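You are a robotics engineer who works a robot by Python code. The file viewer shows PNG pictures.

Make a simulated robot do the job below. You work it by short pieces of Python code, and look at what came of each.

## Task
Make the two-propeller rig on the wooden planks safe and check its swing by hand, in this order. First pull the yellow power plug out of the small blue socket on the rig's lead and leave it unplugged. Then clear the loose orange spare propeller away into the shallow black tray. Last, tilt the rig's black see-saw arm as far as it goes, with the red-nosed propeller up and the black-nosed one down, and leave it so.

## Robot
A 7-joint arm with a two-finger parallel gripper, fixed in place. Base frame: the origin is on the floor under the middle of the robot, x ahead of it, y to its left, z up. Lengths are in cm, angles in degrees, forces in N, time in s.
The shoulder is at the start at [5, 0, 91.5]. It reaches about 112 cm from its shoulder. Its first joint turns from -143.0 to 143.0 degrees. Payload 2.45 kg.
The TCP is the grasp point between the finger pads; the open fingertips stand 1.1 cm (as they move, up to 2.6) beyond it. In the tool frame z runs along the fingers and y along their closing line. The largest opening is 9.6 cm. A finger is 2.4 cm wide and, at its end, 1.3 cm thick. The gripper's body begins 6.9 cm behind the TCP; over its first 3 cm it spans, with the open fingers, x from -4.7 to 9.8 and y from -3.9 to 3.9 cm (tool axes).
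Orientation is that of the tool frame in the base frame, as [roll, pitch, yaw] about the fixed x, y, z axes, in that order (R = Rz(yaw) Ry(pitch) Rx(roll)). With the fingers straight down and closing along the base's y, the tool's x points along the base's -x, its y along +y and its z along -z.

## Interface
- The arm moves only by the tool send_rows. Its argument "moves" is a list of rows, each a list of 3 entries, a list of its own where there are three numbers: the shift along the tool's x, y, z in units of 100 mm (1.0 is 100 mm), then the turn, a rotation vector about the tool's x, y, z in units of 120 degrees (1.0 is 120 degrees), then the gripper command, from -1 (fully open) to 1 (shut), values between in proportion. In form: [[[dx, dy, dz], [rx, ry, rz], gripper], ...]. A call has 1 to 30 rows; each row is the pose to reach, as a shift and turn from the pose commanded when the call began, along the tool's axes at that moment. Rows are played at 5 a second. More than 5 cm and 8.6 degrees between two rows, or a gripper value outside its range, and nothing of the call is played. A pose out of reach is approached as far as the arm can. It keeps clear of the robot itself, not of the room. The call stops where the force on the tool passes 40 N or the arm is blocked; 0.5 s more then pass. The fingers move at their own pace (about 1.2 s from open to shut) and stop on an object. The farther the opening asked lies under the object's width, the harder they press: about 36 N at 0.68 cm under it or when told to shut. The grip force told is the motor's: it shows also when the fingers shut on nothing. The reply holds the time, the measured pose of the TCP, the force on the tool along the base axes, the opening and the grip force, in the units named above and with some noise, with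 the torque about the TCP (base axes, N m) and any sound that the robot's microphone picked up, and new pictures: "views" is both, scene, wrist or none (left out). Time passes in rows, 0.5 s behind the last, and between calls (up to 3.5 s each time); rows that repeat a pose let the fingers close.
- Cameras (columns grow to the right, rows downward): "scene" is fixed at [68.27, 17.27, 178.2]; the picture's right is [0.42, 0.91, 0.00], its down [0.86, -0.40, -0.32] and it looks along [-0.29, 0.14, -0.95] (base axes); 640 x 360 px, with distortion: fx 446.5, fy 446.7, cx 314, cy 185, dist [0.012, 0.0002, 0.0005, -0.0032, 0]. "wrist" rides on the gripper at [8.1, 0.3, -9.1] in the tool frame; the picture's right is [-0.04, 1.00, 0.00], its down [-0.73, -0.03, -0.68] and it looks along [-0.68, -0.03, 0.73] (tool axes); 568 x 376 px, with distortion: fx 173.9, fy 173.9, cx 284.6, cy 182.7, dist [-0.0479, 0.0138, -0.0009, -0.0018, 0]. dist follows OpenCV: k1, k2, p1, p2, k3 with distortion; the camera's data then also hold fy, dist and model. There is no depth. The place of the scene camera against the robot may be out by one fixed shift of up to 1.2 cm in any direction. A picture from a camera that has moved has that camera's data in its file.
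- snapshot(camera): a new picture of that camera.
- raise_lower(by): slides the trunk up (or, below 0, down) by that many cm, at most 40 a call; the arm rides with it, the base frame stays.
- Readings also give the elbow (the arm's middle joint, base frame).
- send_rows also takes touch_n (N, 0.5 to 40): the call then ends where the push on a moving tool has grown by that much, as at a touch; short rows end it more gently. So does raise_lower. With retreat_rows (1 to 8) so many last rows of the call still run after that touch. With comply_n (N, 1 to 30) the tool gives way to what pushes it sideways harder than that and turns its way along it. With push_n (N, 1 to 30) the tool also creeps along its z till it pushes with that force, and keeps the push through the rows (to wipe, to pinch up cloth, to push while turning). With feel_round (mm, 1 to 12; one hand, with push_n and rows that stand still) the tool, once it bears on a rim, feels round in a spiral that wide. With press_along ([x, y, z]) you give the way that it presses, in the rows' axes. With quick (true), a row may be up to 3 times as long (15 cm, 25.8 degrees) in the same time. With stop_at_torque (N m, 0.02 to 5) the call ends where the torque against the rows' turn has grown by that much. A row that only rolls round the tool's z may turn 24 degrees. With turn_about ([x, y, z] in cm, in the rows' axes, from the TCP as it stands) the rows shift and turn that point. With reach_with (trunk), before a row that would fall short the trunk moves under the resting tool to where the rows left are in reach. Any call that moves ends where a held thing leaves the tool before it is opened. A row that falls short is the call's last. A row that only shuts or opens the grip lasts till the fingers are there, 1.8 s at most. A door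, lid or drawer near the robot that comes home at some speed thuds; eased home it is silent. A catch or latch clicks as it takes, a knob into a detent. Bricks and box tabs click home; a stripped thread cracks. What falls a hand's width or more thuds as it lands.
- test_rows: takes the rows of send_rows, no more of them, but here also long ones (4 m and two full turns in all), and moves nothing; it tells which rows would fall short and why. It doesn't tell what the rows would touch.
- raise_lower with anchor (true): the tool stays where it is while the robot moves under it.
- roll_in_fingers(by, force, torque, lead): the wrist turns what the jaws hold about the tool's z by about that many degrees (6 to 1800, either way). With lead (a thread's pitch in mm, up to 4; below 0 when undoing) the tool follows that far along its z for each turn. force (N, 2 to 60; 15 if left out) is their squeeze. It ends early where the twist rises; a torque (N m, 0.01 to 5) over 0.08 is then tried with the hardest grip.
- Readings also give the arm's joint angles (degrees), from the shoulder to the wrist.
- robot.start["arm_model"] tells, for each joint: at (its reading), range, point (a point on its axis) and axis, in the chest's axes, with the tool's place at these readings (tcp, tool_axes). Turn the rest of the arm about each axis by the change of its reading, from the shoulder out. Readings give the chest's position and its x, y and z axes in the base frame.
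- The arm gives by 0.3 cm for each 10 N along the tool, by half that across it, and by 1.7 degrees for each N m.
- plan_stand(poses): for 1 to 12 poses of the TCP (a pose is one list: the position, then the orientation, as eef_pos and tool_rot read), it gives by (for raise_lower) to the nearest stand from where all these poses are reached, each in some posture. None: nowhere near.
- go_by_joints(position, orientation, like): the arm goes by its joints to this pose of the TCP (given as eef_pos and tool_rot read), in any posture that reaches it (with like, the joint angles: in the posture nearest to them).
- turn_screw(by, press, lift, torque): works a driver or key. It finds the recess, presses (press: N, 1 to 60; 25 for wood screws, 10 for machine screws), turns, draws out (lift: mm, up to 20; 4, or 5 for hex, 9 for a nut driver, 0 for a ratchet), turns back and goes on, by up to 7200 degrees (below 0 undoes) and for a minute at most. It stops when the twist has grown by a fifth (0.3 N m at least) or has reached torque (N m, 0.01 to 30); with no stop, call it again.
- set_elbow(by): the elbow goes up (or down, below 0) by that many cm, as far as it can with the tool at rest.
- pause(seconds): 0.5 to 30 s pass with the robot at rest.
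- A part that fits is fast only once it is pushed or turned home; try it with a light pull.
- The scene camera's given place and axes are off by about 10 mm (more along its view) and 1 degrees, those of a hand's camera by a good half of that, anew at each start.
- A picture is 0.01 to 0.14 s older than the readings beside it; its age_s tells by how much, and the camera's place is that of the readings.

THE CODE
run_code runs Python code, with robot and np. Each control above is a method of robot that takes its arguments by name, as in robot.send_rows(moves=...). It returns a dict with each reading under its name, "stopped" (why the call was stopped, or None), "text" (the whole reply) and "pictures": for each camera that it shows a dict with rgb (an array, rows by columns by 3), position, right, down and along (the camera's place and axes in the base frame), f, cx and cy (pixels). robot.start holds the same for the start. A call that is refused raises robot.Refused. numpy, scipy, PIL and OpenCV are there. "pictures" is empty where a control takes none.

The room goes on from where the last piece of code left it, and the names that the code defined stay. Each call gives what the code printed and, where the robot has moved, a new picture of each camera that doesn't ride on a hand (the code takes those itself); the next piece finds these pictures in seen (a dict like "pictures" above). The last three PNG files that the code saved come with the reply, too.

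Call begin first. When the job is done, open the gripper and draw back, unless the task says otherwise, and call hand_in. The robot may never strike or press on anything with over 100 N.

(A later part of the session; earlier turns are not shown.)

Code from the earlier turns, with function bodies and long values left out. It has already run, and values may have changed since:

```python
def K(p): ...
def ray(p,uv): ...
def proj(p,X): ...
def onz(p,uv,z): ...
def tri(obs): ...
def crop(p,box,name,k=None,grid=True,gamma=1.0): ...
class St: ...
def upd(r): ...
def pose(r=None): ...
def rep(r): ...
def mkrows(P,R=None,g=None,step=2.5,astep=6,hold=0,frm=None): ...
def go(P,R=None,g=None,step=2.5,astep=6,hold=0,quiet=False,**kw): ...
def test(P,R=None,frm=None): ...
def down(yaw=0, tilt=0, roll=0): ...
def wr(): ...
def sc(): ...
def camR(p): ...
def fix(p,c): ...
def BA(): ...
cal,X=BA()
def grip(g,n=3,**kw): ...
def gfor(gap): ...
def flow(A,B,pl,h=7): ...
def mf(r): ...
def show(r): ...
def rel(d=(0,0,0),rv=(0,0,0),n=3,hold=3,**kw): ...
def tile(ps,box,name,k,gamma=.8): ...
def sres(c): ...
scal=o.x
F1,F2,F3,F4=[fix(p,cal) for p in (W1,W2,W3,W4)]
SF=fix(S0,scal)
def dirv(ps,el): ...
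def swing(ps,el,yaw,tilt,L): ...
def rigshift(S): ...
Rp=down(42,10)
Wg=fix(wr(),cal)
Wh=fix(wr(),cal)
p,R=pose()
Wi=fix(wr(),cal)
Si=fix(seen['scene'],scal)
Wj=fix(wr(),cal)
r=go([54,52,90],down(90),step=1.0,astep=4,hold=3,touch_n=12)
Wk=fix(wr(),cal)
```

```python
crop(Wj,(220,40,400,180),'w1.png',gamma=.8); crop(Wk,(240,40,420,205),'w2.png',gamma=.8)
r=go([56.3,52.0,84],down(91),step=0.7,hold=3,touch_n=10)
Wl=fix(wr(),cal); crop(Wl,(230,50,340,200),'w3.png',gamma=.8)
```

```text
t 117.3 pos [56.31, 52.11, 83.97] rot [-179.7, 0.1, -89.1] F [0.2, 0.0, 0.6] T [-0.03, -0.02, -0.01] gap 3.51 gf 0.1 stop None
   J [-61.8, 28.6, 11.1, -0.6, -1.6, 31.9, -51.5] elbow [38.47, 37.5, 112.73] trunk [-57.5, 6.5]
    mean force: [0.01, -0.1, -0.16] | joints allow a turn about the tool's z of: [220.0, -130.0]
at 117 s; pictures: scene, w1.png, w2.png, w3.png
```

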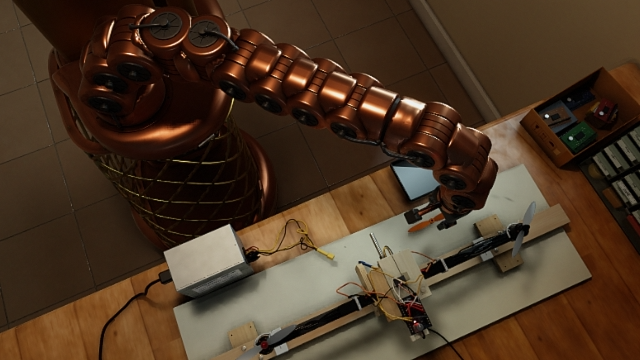

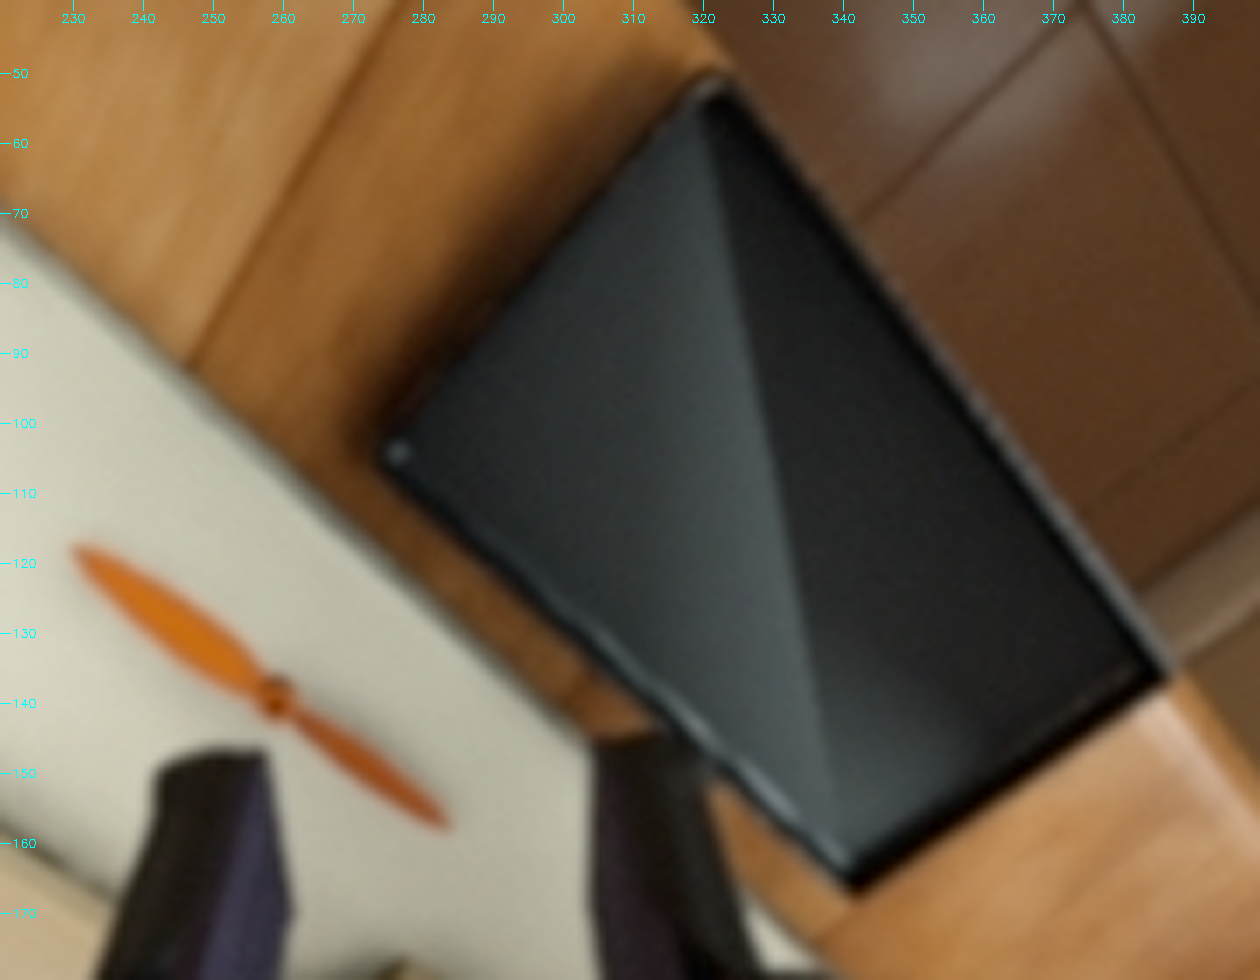

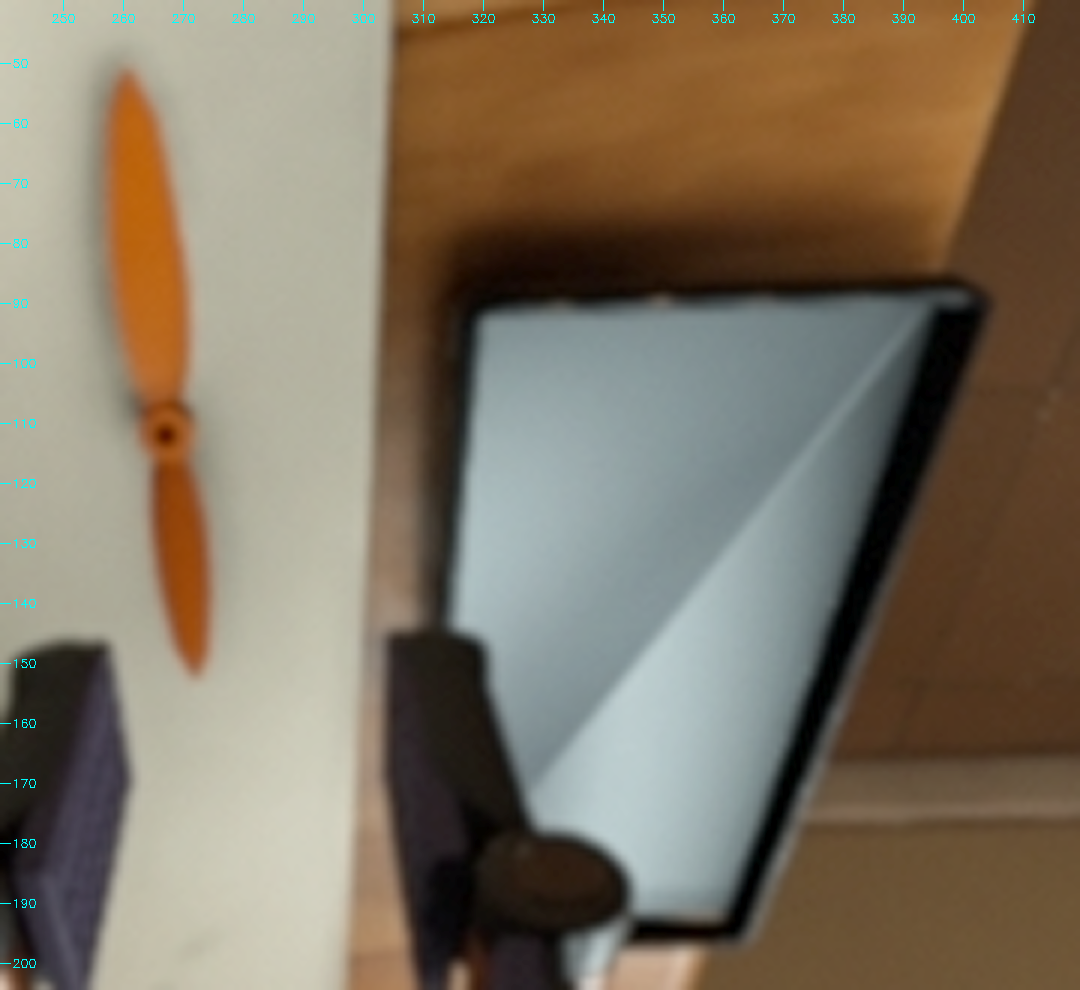

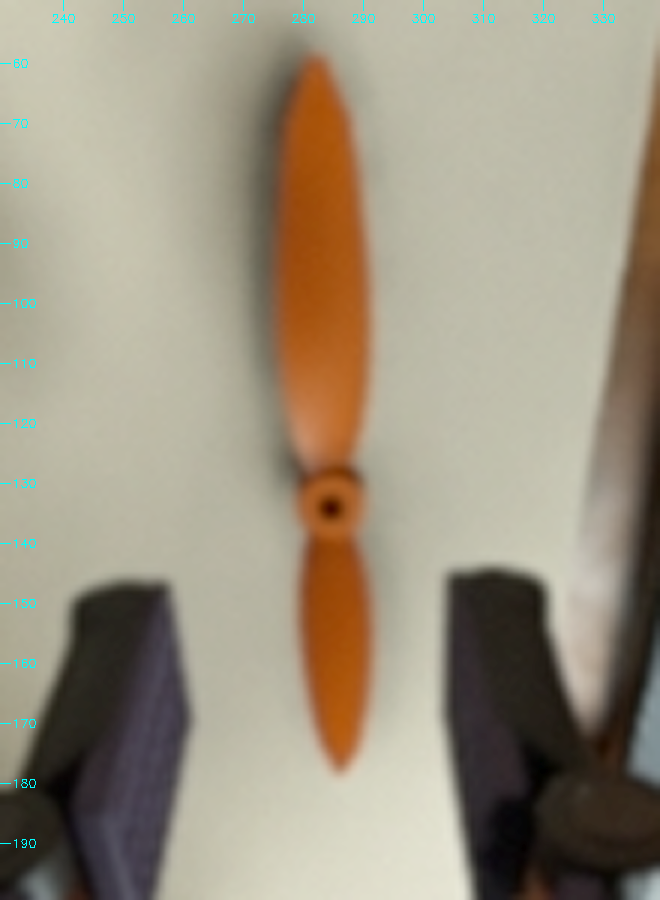

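```python
Y={}
for n,o in {'hub':[(Wj,(259,139.7)),(Wk,(267,112)),(Wl,(284.6,134)),(F2,(378,109.7)),(SF,(431.5,220))],
'tipL':[(Wj,(229.8,117.3)),(Wk,(260.5,51)),(Wl,(282.3,58.3)),(F2,(342.5,130.5))],
'tipR':[(Wj,(284.3,158.2)),(Wk,(272,152.5)),(Wl,(286,178.3)),(F4,(384.7,171.8))],
't1':[(Wj,(322.5,49.5)),(Wk,(405,88)),(SF,(389.5,164))],
't2':[(Wj,(387.5,136.5)),(Wk,(365.5,196.5)),(SF,(460,132.5))],
't3':[(Wj,(342,167.5)),(SF,(482,170))],
't4':[(Wj,(273,105.5)),(Wk,(316,89)),(SF,(410,202))]}.items():
    Y[n],e=tri(o); print(n,Y[n],e)
p,R=pose(); print([R.inv().apply(Y[n]-p) for n in ('hub','tipL','tipR')])
```

```text
hub [56.33 52.04 77.24] [0.19 0.15 0.03 0.12 0.24]
tipL [56.31 45.89 77.13] [0.11 0.05 0.02 0.14]
tipR [56.4  58.69 76.55] [0.13 0.03 0.1  0.03]
t1 [39.56 50.13 76.01] [0.29 0.22 0.46]
t2 [39.56 69.07 76.95] [0.14 0.17 0.18]
t3 [50.09 69.78 75.85] [0.32 0.32]
t4 [50.21 50.2  75.42] [0.26 0.08 0.29]
[array([0.08, 0.02, 6.73]), array([6.23, 0.14, 6.83]), array([-6.56, -0.15,  7.43])]
at 117 s; pictures: none, as the robot has not moved
```

```python
Rh=down(90)
r=go([56.35,52.1,80.2],Rh,g=gfor(2.6),step=0.5,hold=2,touch_n=8)
r=go([56.35,52.1,78.7],Rh,step=0.1,hold=2,touch_n=3)
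Wm=fix(wr(),cal); crop(Wm,(230,60,340,220),'w3.png',gamma=.7)
```

```text
t 119.5 pos [56.49, 51.97, 80.37] rot [179.7, 0.2, -90.1] F [0.1, 0.1, -0.3] T [0.03, 0.03, -0.01] gap 2.58 gf 0.0 stop None
   J [-61.1, 29.5, 10.9, -0.1, -0.2, 30.6, -50.6] elbow [38.65, 37.27, 110.31] trunk [-57.0, 7.0]
    mean force: [0.35, 0.03, -0.1] | joints allow a turn about the tool's z of: [220.0, -130.0]
t 122.6 pos [56.38, 52.15, 79.16] rot [179.7, 0.2, -90.1] F [0.1, -0.5, -0.2] T [0.05, -0.03, -0.04] gap 2.58 gf 0.1 stop stopped in row 13: the force on the tool changed by as much as was asked; the commanded pose now lies on the row's line, as far along as the tool got
   J [-61.0, 29.7, 10.7, 0.1, 0.0, 30.2, -50.4] elbow [38.86, 37.51, 109.6] trunk [-57.0, 7.0]
    joints allow a turn about the tool's z of: [220.0, -130.0] | stopped in row 13: the force on the tool changed by as much as was asked; the commanded pose now lies on the row's line, as far along as the tool got
at 123 s; pictures: scene, w3.png
```

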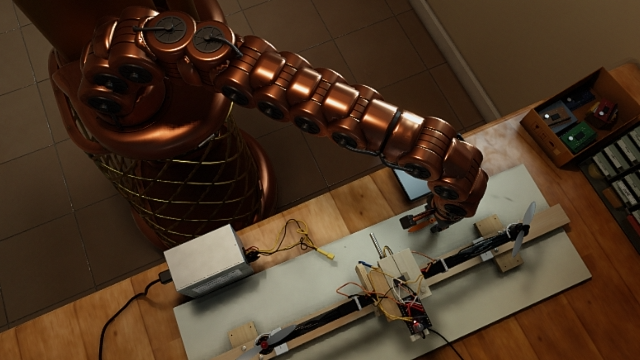

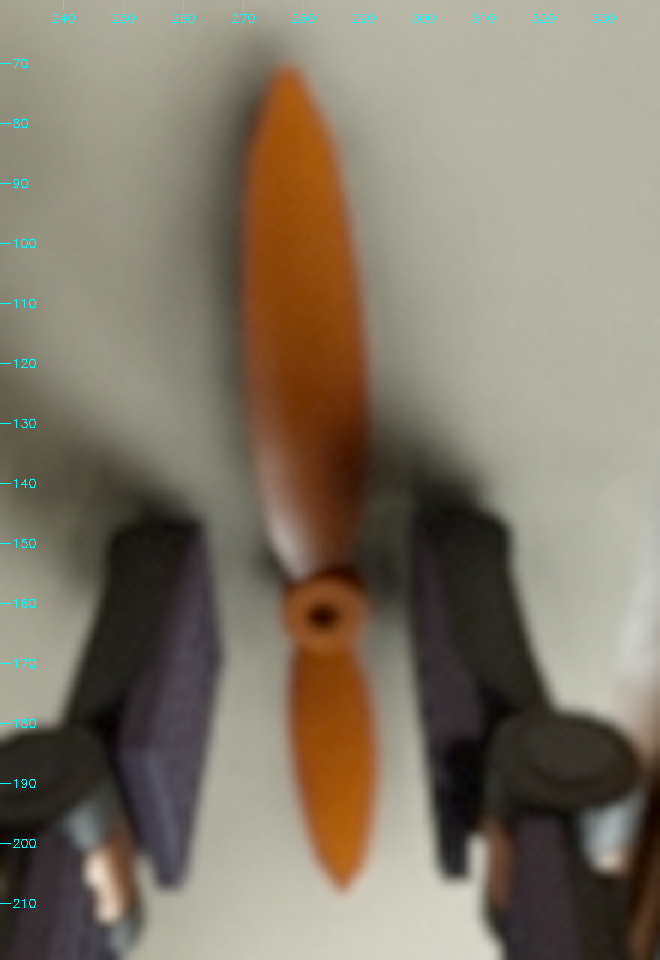

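```python
r=rel((0,0.08,-0.03),n=1,hold=1)
r=grip(gfor(1.6),2); r=grip(gfor(0.85),4)
Wn=fix(wr(),cal)
r=rel((0,0,-2.5),n=6,hold=2)
Wo=fix(wr(),cal); tile([Wn,Wo],(230,55,340,220),'w3.png',6,.7)
```

```text
p [56.38 52.15 79.16] rot [179.7, 0.2, -90.1] F [ 0.6 -0.3  0.9] Ftool [ 0.3 -0.6 -0.9] Ttool [ 0.04  0.02 -0.02] gap 2.58 None
t 123.9 pos [56.18, 52.21, 79.21] rot [-179.8, 0.0, -90.0] F [0.8, 0.0, 1.9] T [-0.02, 0.05, -0.02] gap 1.59 gf 0.1 stop None
   J [-61.4, 29.5, 10.8, 0.4, -0.7, 29.9, -50.2] elbow [38.54, 37.55, 109.95] trunk [-57.0, 7.0]
    mean force: [0.39, 0.31, 0.63] | joints allow a turn about the tool's z of: [220.0, -130.0]
t 125.5 pos [56.19, 52.19, 79.21] rot [-179.8, 0.0, -90.0] F [-0.4, -0.2, 0.4] T [0.0, 0.01, 0.0] gap 1.2 gf 15.3 stop None
   J [-61.3, 29.5, 10.8, 0.4, -0.7, 29.9, -50.2] elbow [38.54, 37.55, 109.95] trunk [-57.0, 7.0]
    mean force: [0.25, 0.1, -0.01] | joints allow a turn about the tool's z of: [220.0, -130.0]
p [56.25 52.19 81.74] rot [-179.8, 0.0, -90.0] F [ 0.18 -0.16  0.49] Ftool [ 0.16 -0.18 -0.49] Ttool [-0.02 -0.01  0.  ] gap 1.2 None
at 127 s; pictures: scene, w3.png
```

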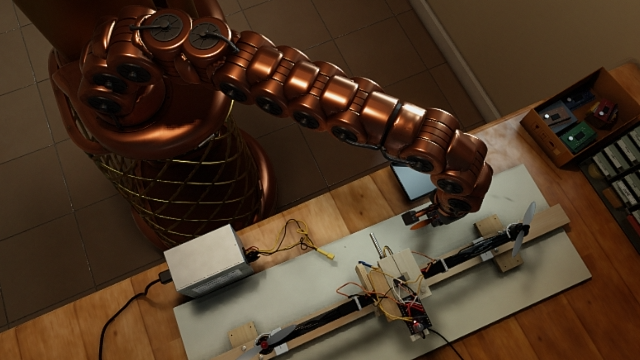

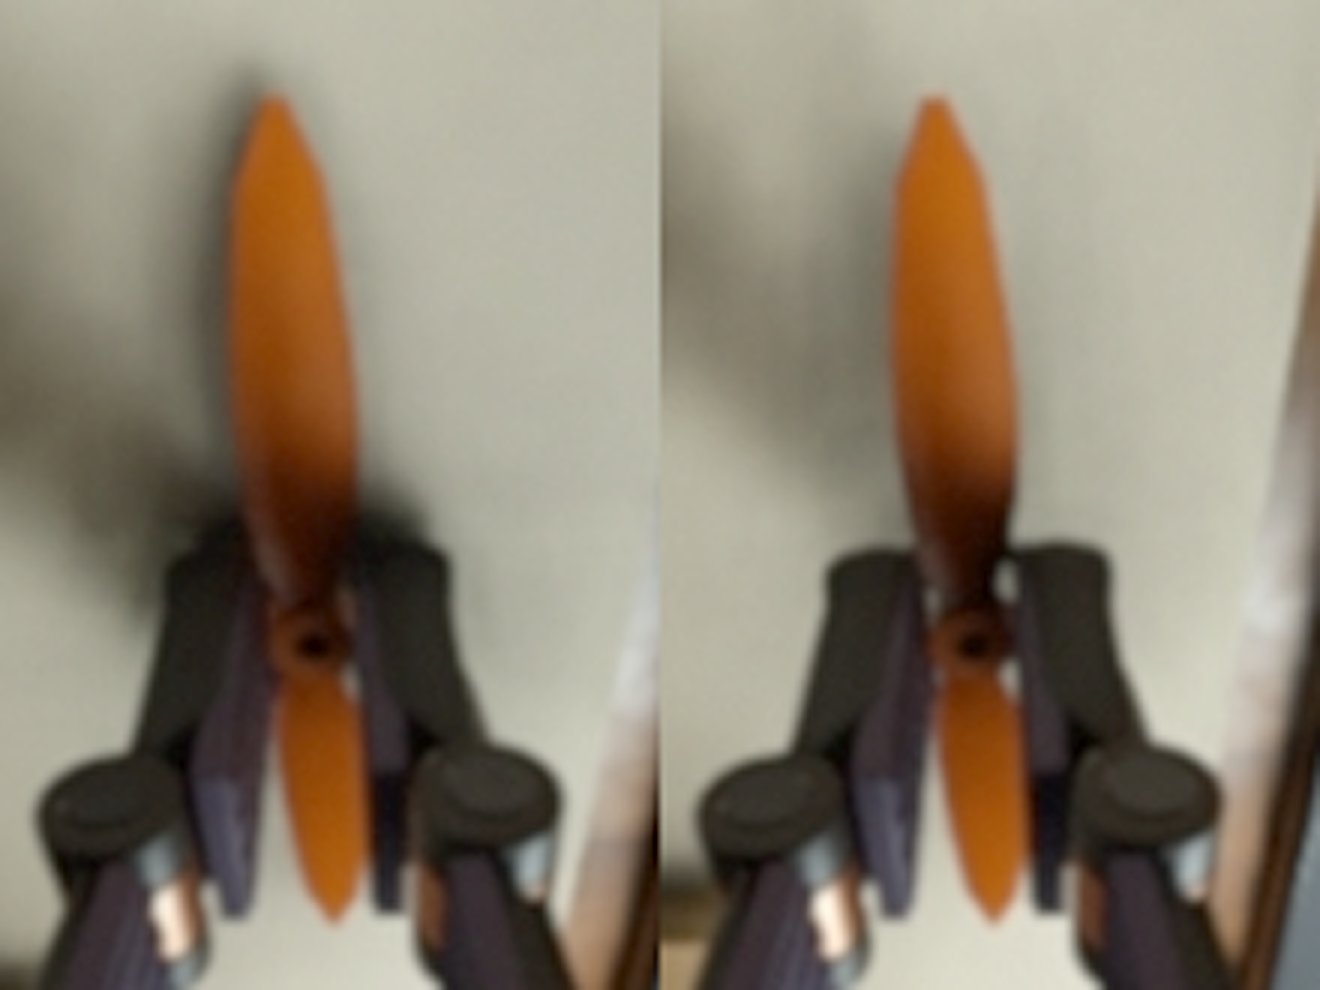

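```python
test([44.9,59.8,83],Rh); 
r=go([54,53.5,84],Rh,step=0.7)
r=go([44.9,59.8,83],Rh,step=0.8,hold=2,touch_n=12)
r=go([44.9,59.8,80],Rh,step=0.5,hold=2,touch_n=6)
Wp=fix(wr(),cal); crop(Wp,(100,0,470,280),'w3.png',gamma=.7)
```

```text
every row is in reach
t 128.7 pos [54.12, 53.43, 83.93] rot [179.6, -0.2, -89.9] F [0.0, 1.1, 0.4] T [-0.02, 0.05, 0.03] gap 1.2 gf 15.0 stop None
   J [-61.9, 27.7, 9.8, 0.9, -2.2, 31.1, -47.7] elbow [37.15, 37.99, 113.57] trunk [-57.0, 7.0]
    joints allow a turn about the tool's z of: [220.0, -130.0]
t 133.7 pos [44.81, 59.66, 83.06] rot [179.8, 0.3, -90.1] F [-1.1, 0.3, 0.2] T [0.03, 0.04, 0.02] gap 1.2 gf 15.5 stop None
   J [-68.7, 26.2, 8.6, 3.9, -3.0, 28.4, -37.8] elbow [31.2, 41.91, 115.11] trunk [-57.0, 7.0]
    mean force: [-0.23, 0.5, 0.11] | joints allow a turn about the tool's z of: [210.0, -140.0]
t 135.7 pos [44.93, 59.88, 80.14] rot [-179.6, 0.0, -90.2] F [-0.7, -0.3, 0.6] T [-0.01, 0.04, -0.01] gap 1.2 gf 14.9 stop None
   J [-68.3, 27.2, 8.2, 3.9, -2.6, 27.5, -37.5] elbow [31.58, 42.48, 113.27] trunk [-57.0, 7.0]
    mean force: [0.15, 0.24, -0.25] | joints allow a turn about the tool's z of: [210.0, -140.0]
at 136 s; pictures: scene, w3.png
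```

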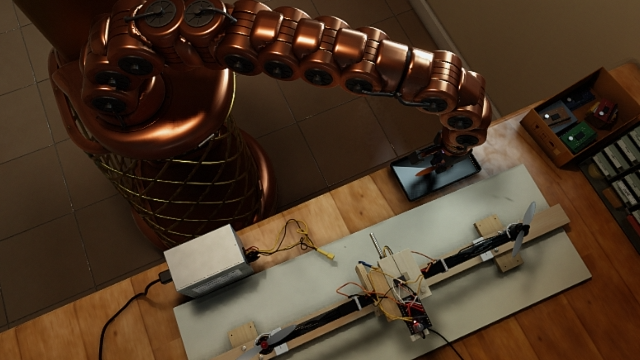

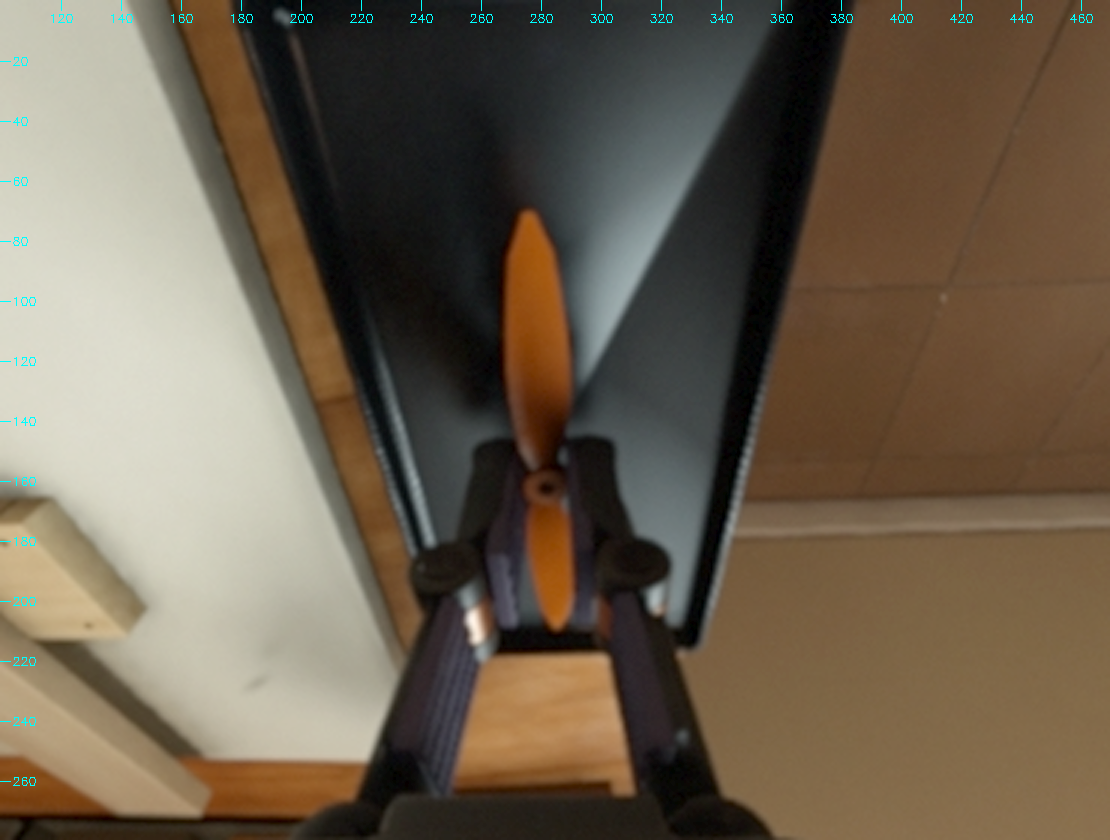

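```python
r=go([44.9,59.8,77.3],Rh,step=0.11,hold=2,touch_n=3)
Wp=fix(wr(),cal); crop(Wp,(100,0,470,280),'w3.png',gamma=.7)
```

```text
t 140.6 pos [44.88, 59.94, 78.11] rot [-179.6, 0.1, -90.2] F [0.8, -0.7, 0.2] T [-0.03, -0.01, -0.04] gap 1.2 gf 14.8 stop stopped in row 22: the force on the tool changed by as much as was asked; the commanded pose now lies on the row's line, as far along as the tool got
   J [-67.8, 27.7, 7.9, 4.0, -2.1, 26.8, -37.4] elbow [31.67, 42.74, 111.51] trunk [-57.1, 6.9]
    joints allow a turn about the tool's z of: [210.0, -140.0] | stopped in row 22: the force on the tool changed by as much as was asked; the commanded pose now lies on the row's line, as far along as the tool got
at 141 s; pictures: scene, w3.png
```

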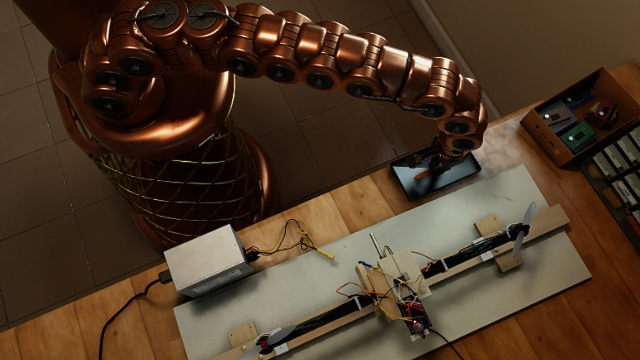

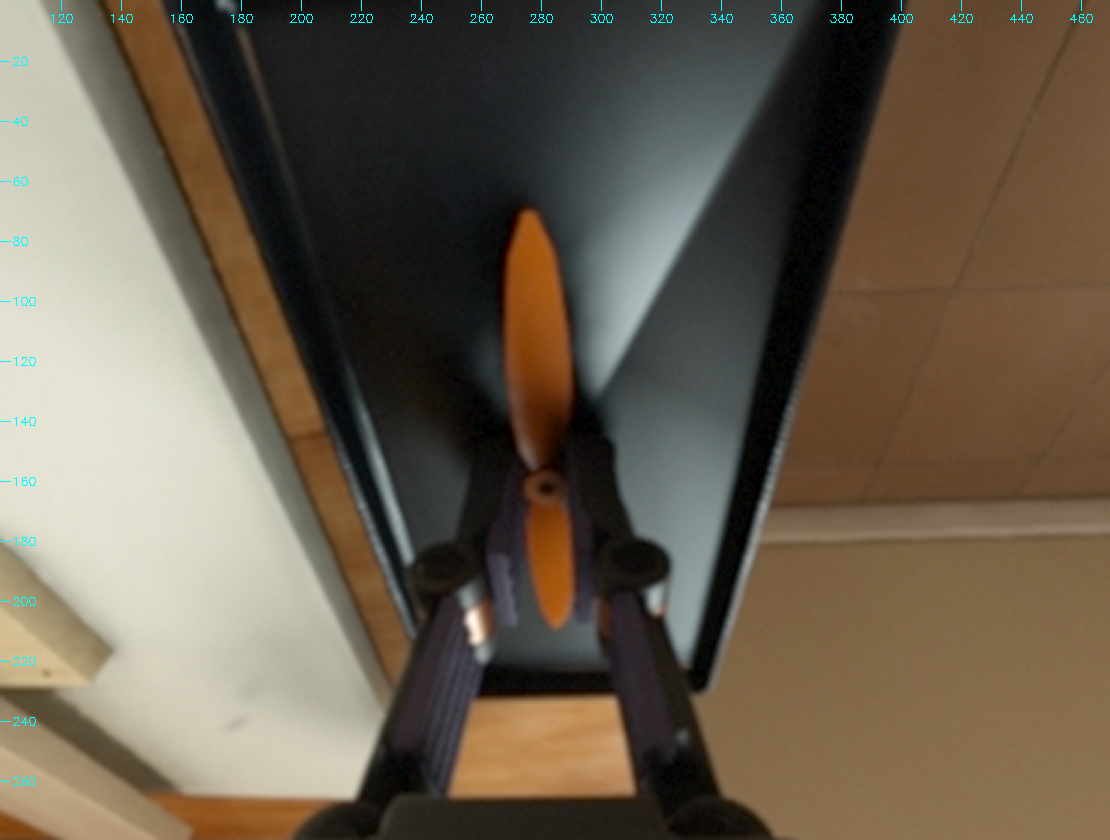

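```python
r=grip(gfor(1.7),3); r=grip(gfor(3.2),3)
r=go([44.9,59.8,84],Rh,step=0.6,hold=1)
Wq=fix(wr(),cal); crop(Wq,(100,0,470,280),'w1.png',gamma=.7)
r=go([45,55,97],down(45),step=1.2,astep=4,hold=0,g=-1)
r=go([48,50,99],down(0,10),step=1.2,astep=4,hold=3)
Wr=fix(wr(),cal); crop(Wr,(0,40,568,330),'w2.png',gamma=.7)
S3=fix(sc(),scal); crop(S3,(400,180,600,320),'s.png',gamma=.6)
```

```text
t 141.6 pos [44.92, 59.85, 77.96] rot [-179.6, 0.0, -90.2] F [0.0, -0.6, 1.3] T [-0.03, 0.01, 0.04] gap 1.7 gf 0.1 stop None
   J [-67.8, 27.7, 7.9, 4.1, -2.1, 26.7, -37.5] elbow [31.24, 42.5, 111.68] trunk [-57.1, 6.9]
    mean force: [-0.05, 0.08, 1.01] | joints allow a turn about the tool's z of: [210.0, -140.0]
t 142.8 pos [44.92, 59.89, 77.94] rot [-179.6, 0.0, -90.2] F [0.1, -0.1, 1.0] T [-0.01, 0.03, 0.0] gap 3.2 gf 0.0 stop None
   J [-67.8, 27.7, 7.9, 4.1, -2.1, 26.7, -37.5] elbow [31.37, 42.84, 111.62] trunk [-57.1, 6.9]
    mean force: [0.32, -0.22, 0.51] | joints allow a turn about the tool's z of: [210.0, -140.0]
t 145.5 pos [44.96, 59.72, 84.09] rot [179.9, -0.3, -89.7] F [0.3, 0.2, 0.4] T [0.01, 0.03, 0.03] gap 3.2 gf 0.0 stop None
   J [-66.5, 26.2, 7.0, 3.5, -2.7, 29.1, -37.4] elbow [31.3, 42.18, 115.73] trunk [-57.1, 6.9]
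    joints allow a turn about the tool's z of: [210.0, -140.0]
t 148.3 pos [45.1, 55.16, 96.87] rot [179.5, -0.1, -134.7] F [0.1, 0.2, -0.2] T [0.01, 0.01, 0.02] gap 9.56 gf 0.1 stop None
   J [-74.1, 21.0, 13.2, 4.7, -11.1, 31.8, 3.7] elbow [30.04, 37.8, 125.66] trunk [-57.1, 6.9]
    joints allow a turn about the tool's z of: [170.0, -180.0]
t 151.3 pos [47.74, 49.94, 99.05] rot [-180.0, 10.1, 179.6] F [-0.7, 0.7, -0.1] T [0.02, -0.02, 0.0] gap 9.56 gf 0.1 stop None
   J [-76.7, 16.0, 16.5, 10.5, -29.5, 26.4, 54.1] elbow [29.31, 32.5, 130.53] trunk [-57.1, 6.9]
    mean force: [0.03, -0.23, 0.3] | joints allow a turn about the tool's z of: [100.0, -220.0]
at 151 s; pictures: scene, w1.png, w2.png, s.png
```

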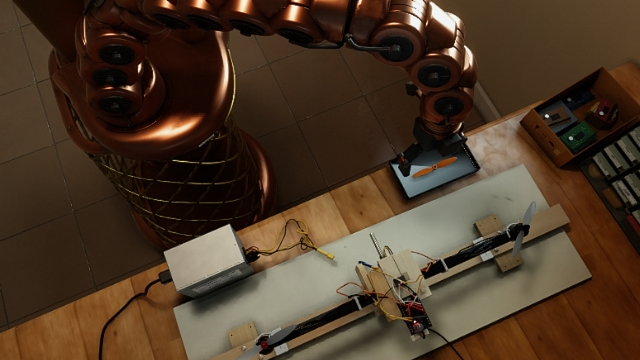

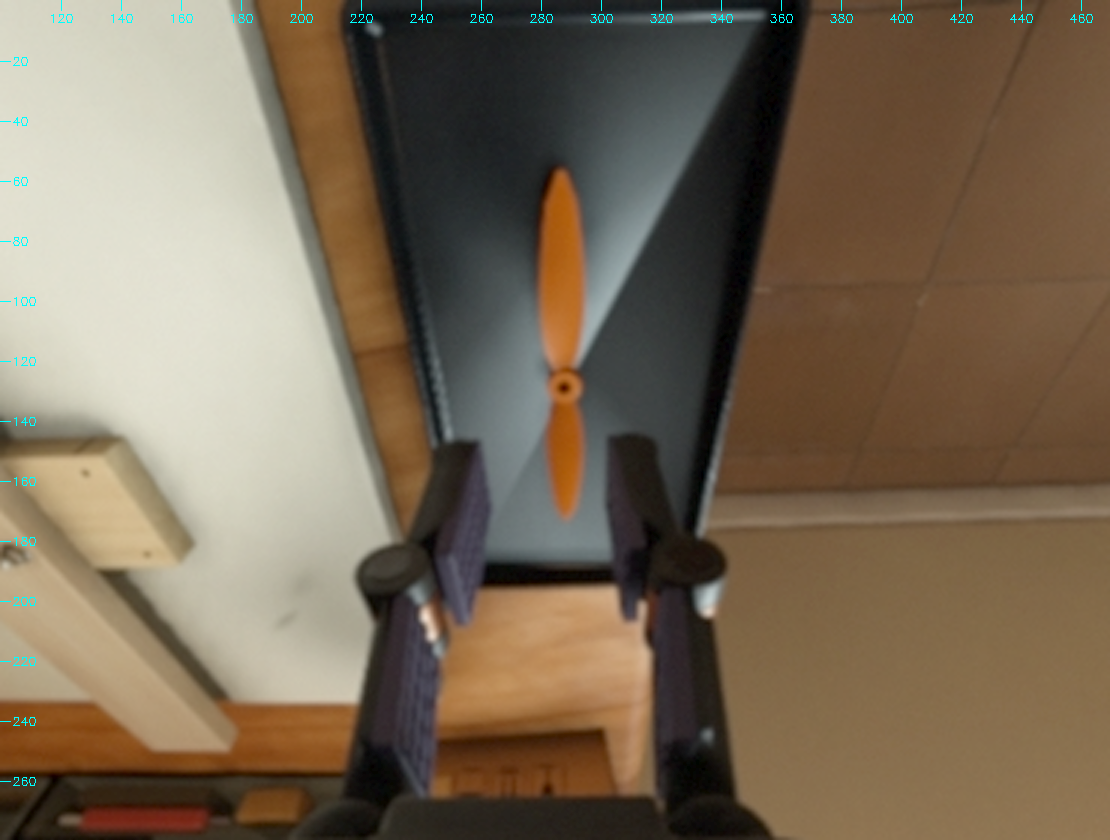

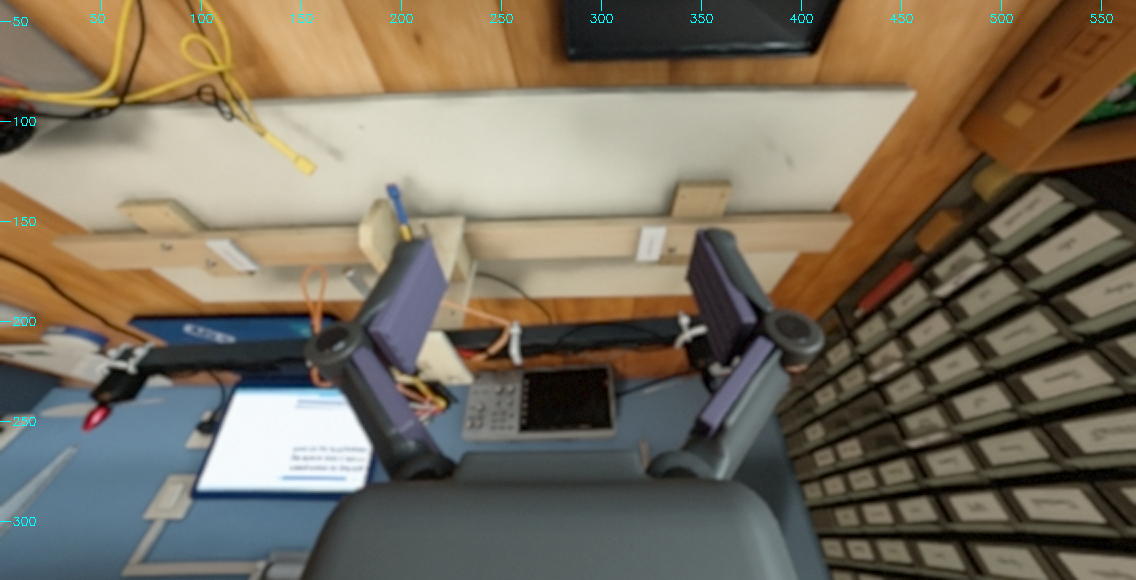

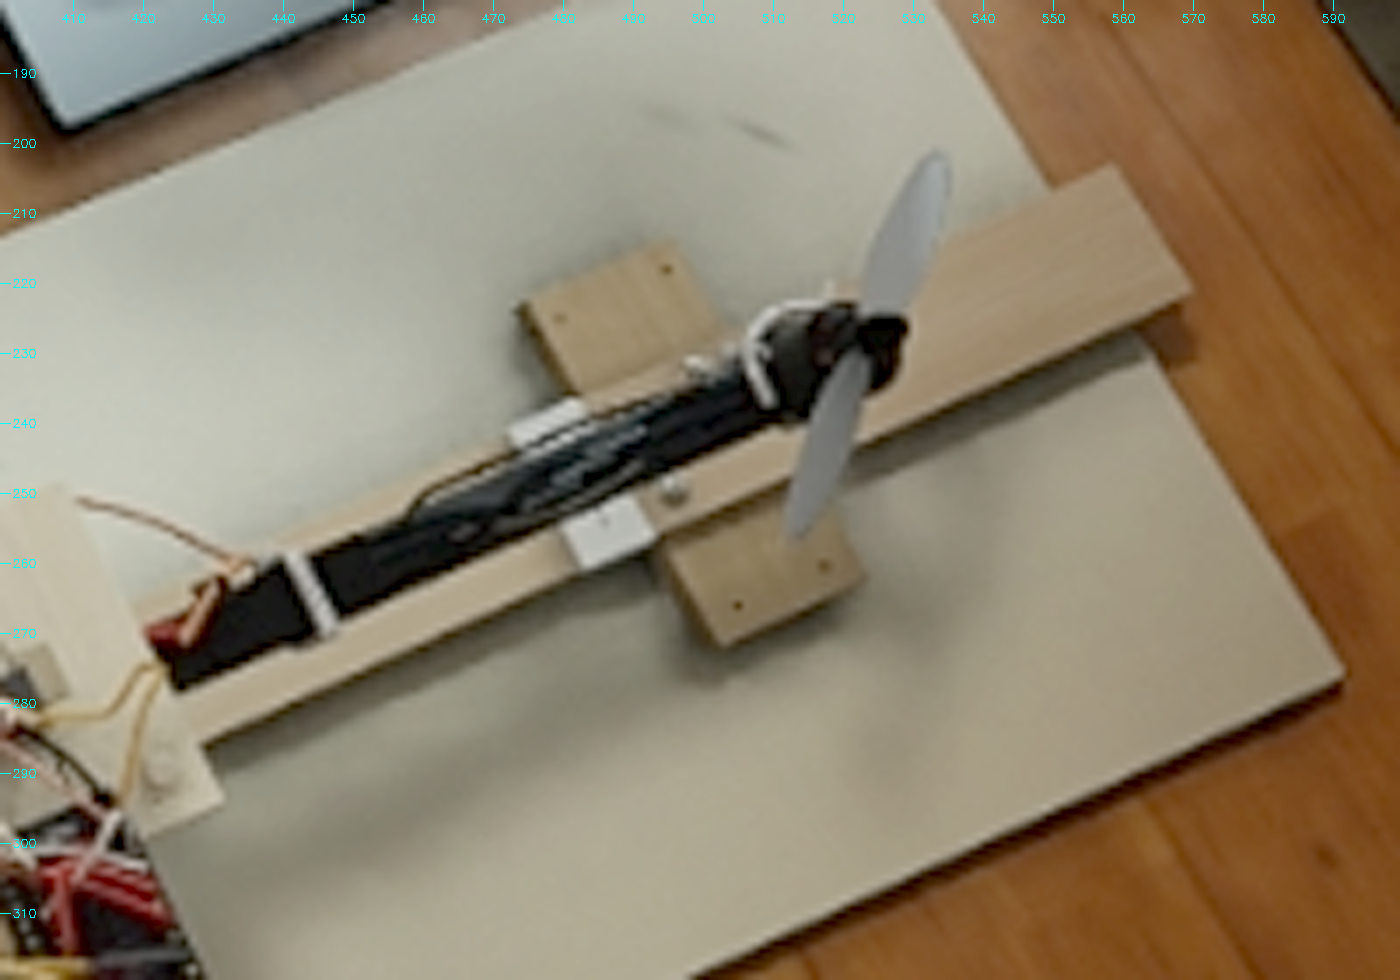

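```python
r=go([53,53,97],down(0,20),step=1.0,astep=3,hold=3)
Ws=fix(wr(),cal); crop(Ws,(160,90,420,290),'w1.png',gamma=.55)
r=go([59,51,103],down(0,10),step=1.0,astep=3,hold=3)
Wt=fix(wr(),cal); crop(Wt,(160,90,420,290),'w2.png',gamma=.55)
crop(Wk,(0,90,230,300),'w3.png',gamma=.55)
```

```text
t 153.5 pos [53.24, 52.96, 97.08] rot [-179.8, 19.8, -179.7] F [0.3, 0.1, -0.1] T [-0.03, 0.0, 0.01] gap 9.56 gf 0.0 stop None
   J [-78.2, 19.3, 16.3, 7.8, -32.5, 24.9, 53.2] elbow [29.4, 36.07, 126.31] trunk [-57.1, 6.9]
    mean force: [0.23, 0.27, 0.06] | joints allow a turn about the tool's z of: [70.0, -230.0]
t 156.3 pos [58.9, 50.99, 102.94] rot [180.0, 10.4, 180.0] F [0.1, 0.5, -1.0] T [0.01, 0.0, 0.02] gap 9.56 gf 0.0 stop None
   J [-47.8, 27.1, 0.5, -6.9, -8.8, 39.5, 42.0] elbow [38.51, 35.47, 121.06] trunk [-57.1, 6.9]
    mean force: [-0.3, -0.26, 0.34] | joints allow a turn about the tool's z of: [0.0, -10.0]
at 156 s; pictures: scene, w1.png, w2.png, w3.png
```

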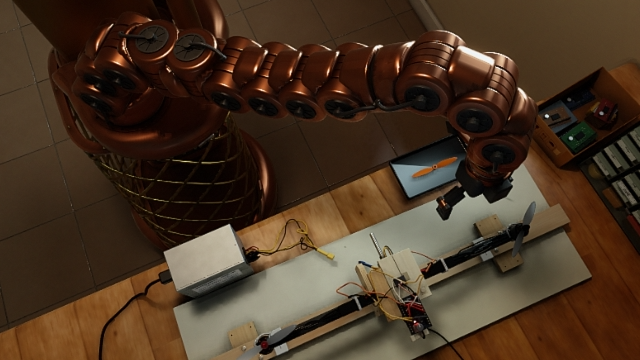

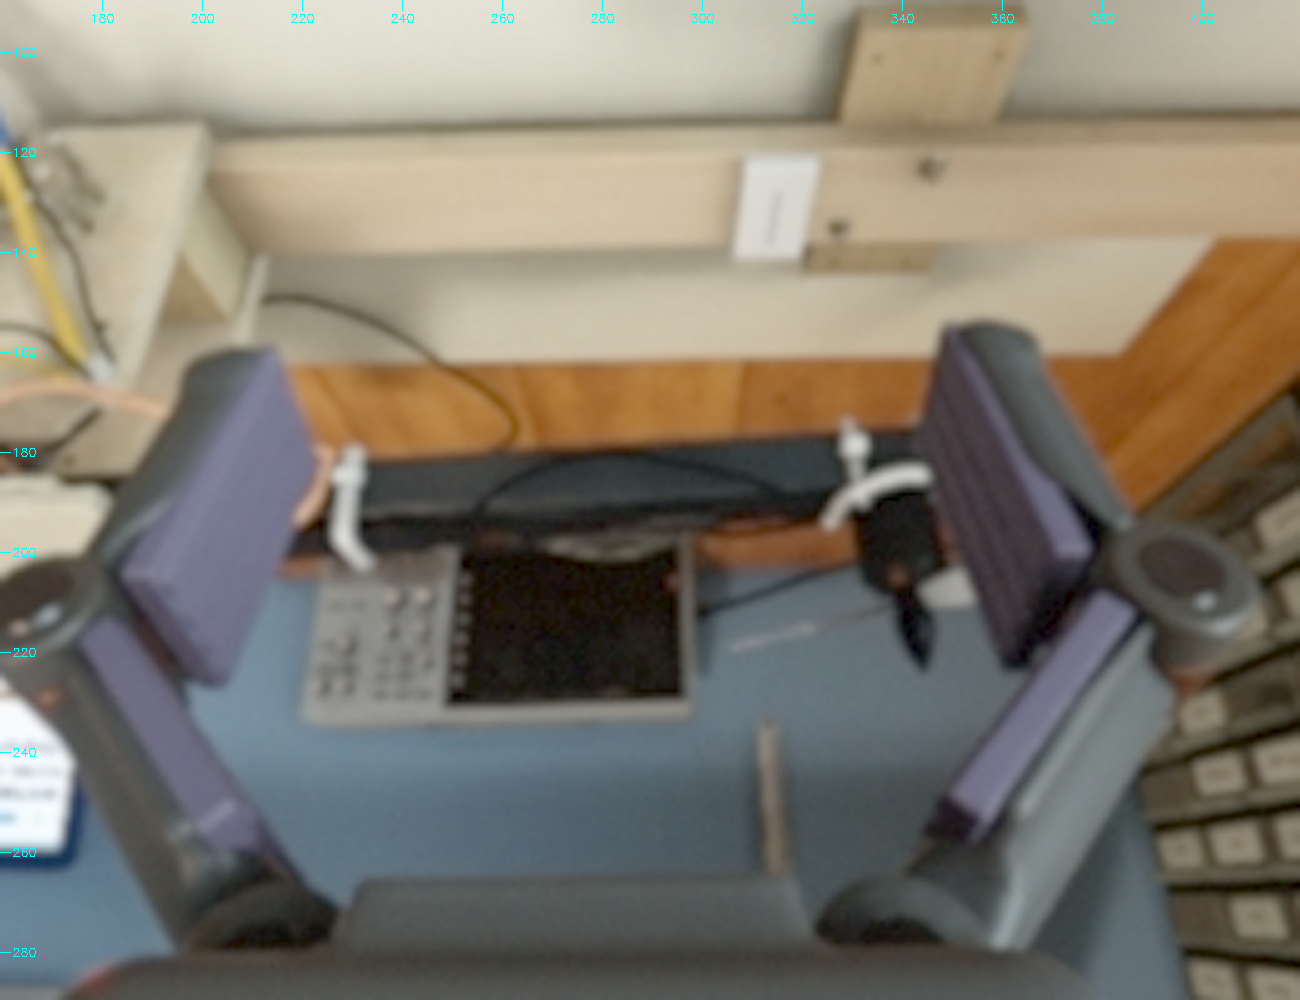

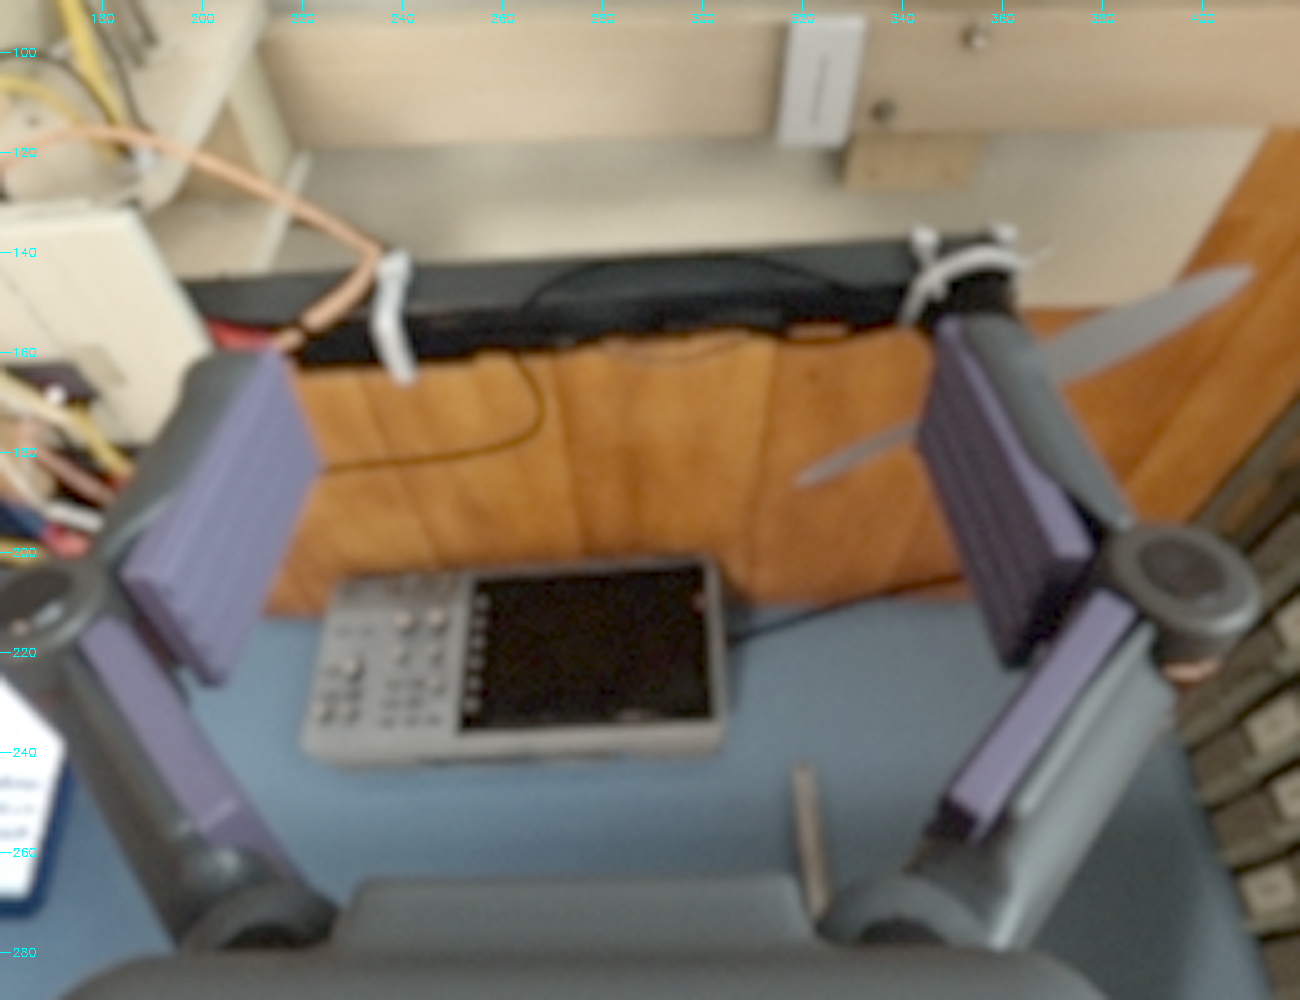

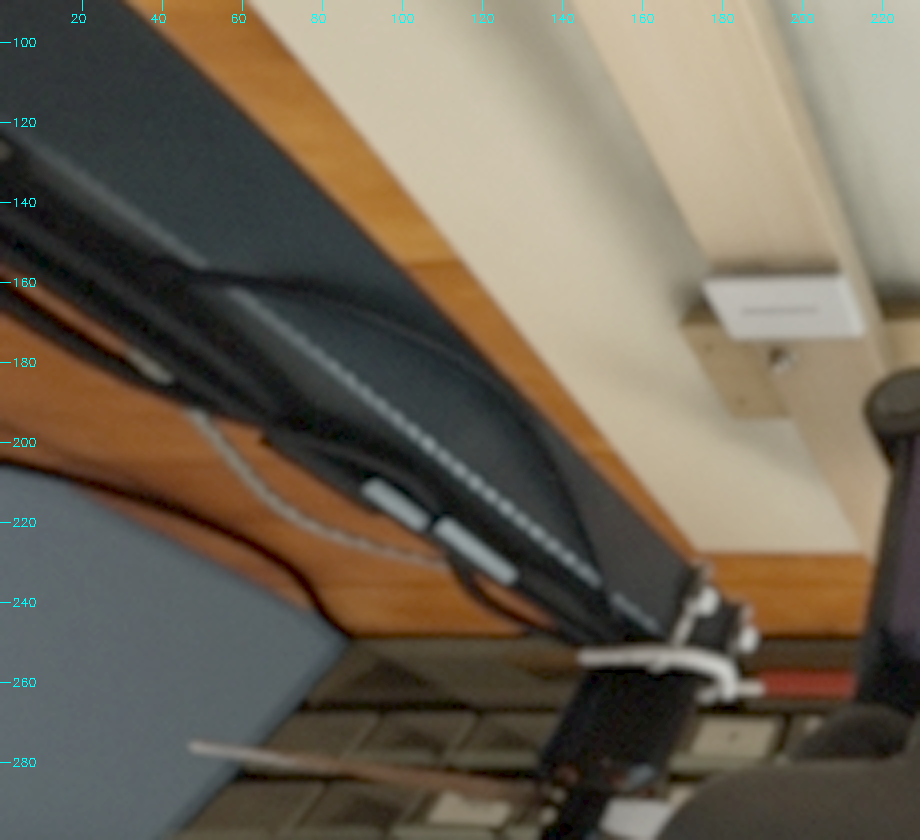

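```python
Z={}
for n,o in {'tie_bot':[(Ws,(230.5,179.5)),(Wt,(239.5,140))],
'tie_topfront':[(Ws,(227.5,196)),(Wt,(236,152.5)),(S3,(441,259))],
'tie_topback':[(Ws,(233,203)),(Wt,(241,165.5)),(S3,(447,270))],
'tie2_bot':[(Ws,(329,173.5)),(Wt,(344,135.5)),(Wk,(174,231))],
'blade_in':[(Ws,(306,219.5)),(Wt,(318.5,186.5)),(S3,(512.5,256.5)),(Wk,(47,276))],
'blade_out':[(Wt,(410.5,143.5)),(S3,(534,201))],
'nose':[(Ws,(344.5,223)),(S3,(527.5,226.5))],
'rednose':[(Wr,(42,253.5)),(F1,(152,281)),(S3,(264,346))],
'screw':[(Ws,(346,123.5)),(Wt,(354.7,97.3)),(S3,(499,232))],
'label1':[(Ws,(308.5,121)),(Wt,(317.5,93.5)),(S3,(472.5,241.5))],
'label2':[(Ws,(320,141.7)),(Wt,(328,118.8)),(S3,(493,256.5))],
'plat':[(Wt,(186,131)),(S3,(409,249))],
}.items():
    Z[n],e=tri(o); print(n,Z[n],e)
for P,R in [([67,49,100],down(0,10)),([66.5,48,87],down(0,10)),([66,49,98],down(0,25)),([66,49,87],down(0,25))]:
    e=list(R.as_euler('xyz',degrees=True)); print(P,robot.plan_stand(poses=[list(P)+e])['text'])
```

```text
tie_bot [65.88 44.4  90.07] [0.01 0.01]
tie_topfront [65.66 44.36 92.87] [0.06 0.04 0.1 ]
tie_topback [67.98 44.43 93.1 ] [0.11 0.14 0.24]
tie2_bot [66.33 59.82 89.26] [0.2  0.17 0.04]
blade_in [70.7  55.9  95.21] [0.13 0.21 0.2  0.08]
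blade_out [63.16 65.64 94.86] [0.25 0.25]
nose [66.96 60.82 96.65] [0.27 0.27]
rednose [66.23  8.68 99.39] [0.11 0.18 0.25]
screw [65.28 63.47 79.9 ] [0.12 0.28 0.27]
label1 [64.67 56.93 79.61] [0.05 0.09 0.09]
label2 [69.4  59.33 80.25] [0.21 0.17 0.34]
plat [61.51 39.55 93.28] [0. 0.]
[67, 49, 100] by: None
[66.5, 48, 87] by: 0.0
[66, 49, 98] by: 0.0
[66, 49, 87] by: 0.0
at 156 s; pictures: scene
```

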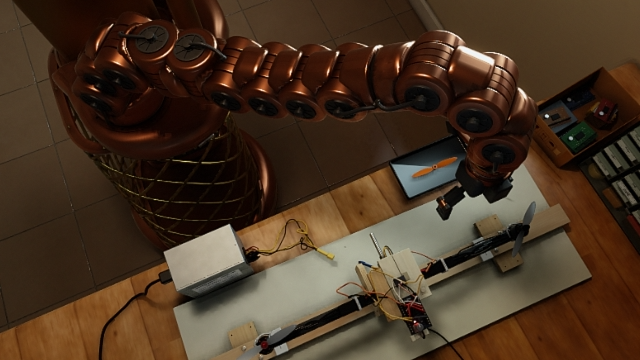

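```python
Rs=down(0,24)
test([60,49.5,101],Rs)
r=go([60,49.5,101],Rs,g=1.0,step=0.8,astep=2,hold=4)
test([67.1,49.5,98],Rs)
r=go([67.1,49.5,98.2],Rs,step=0.6,hold=3,touch_n=10)
test([67.1,49.5,87],Rs)
Wu=fix(wr(),cal); crop(Wu,(100,60,470,290),'w1.png',gamma=.55)
crop(sc(),(380,150,600,320),'s.png',gamma=.6)
```

```text
every row is in reach
t 158.7 pos [59.95, 49.38, 101.08] rot [179.7, 23.8, 179.7] F [0.3, -0.3, 0.0] T [-0.02, 0.03, -0.01] gap 0.0 gf 25.8 stop None
   J [-68.9, 19.3, 13.2, 6.8, -30.9, 25.0, 47.7] elbow [32.97, 33.68, 127.7] trunk [-57.1, 6.9]
    mean force: [0.1, 0.02, -0.15] | joints allow a turn about the tool's z of: [140.0, -220.0]
every row is in reach
t 162.7 pos [67.05, 49.55, 98.07] rot [180.0, 24.1, 179.9] F [-0.4, 0.0, 0.6] T [0.01, 0.01, -0.04] gap 0.0 gf 25.8 stop None
   J [-61.0, 26.6, 10.6, -2.3, -18.7, 29.9, 36.6] elbow [37.74, 35.89, 118.82] trunk [-57.1, 6.9]
    mean force: [-0.11, -0.35, 0.38] | joints allow a turn about the tool's z of: [130.0, -220.0]
every row is in reach
at 163 s; pictures: scene, w1.png, s.png
```

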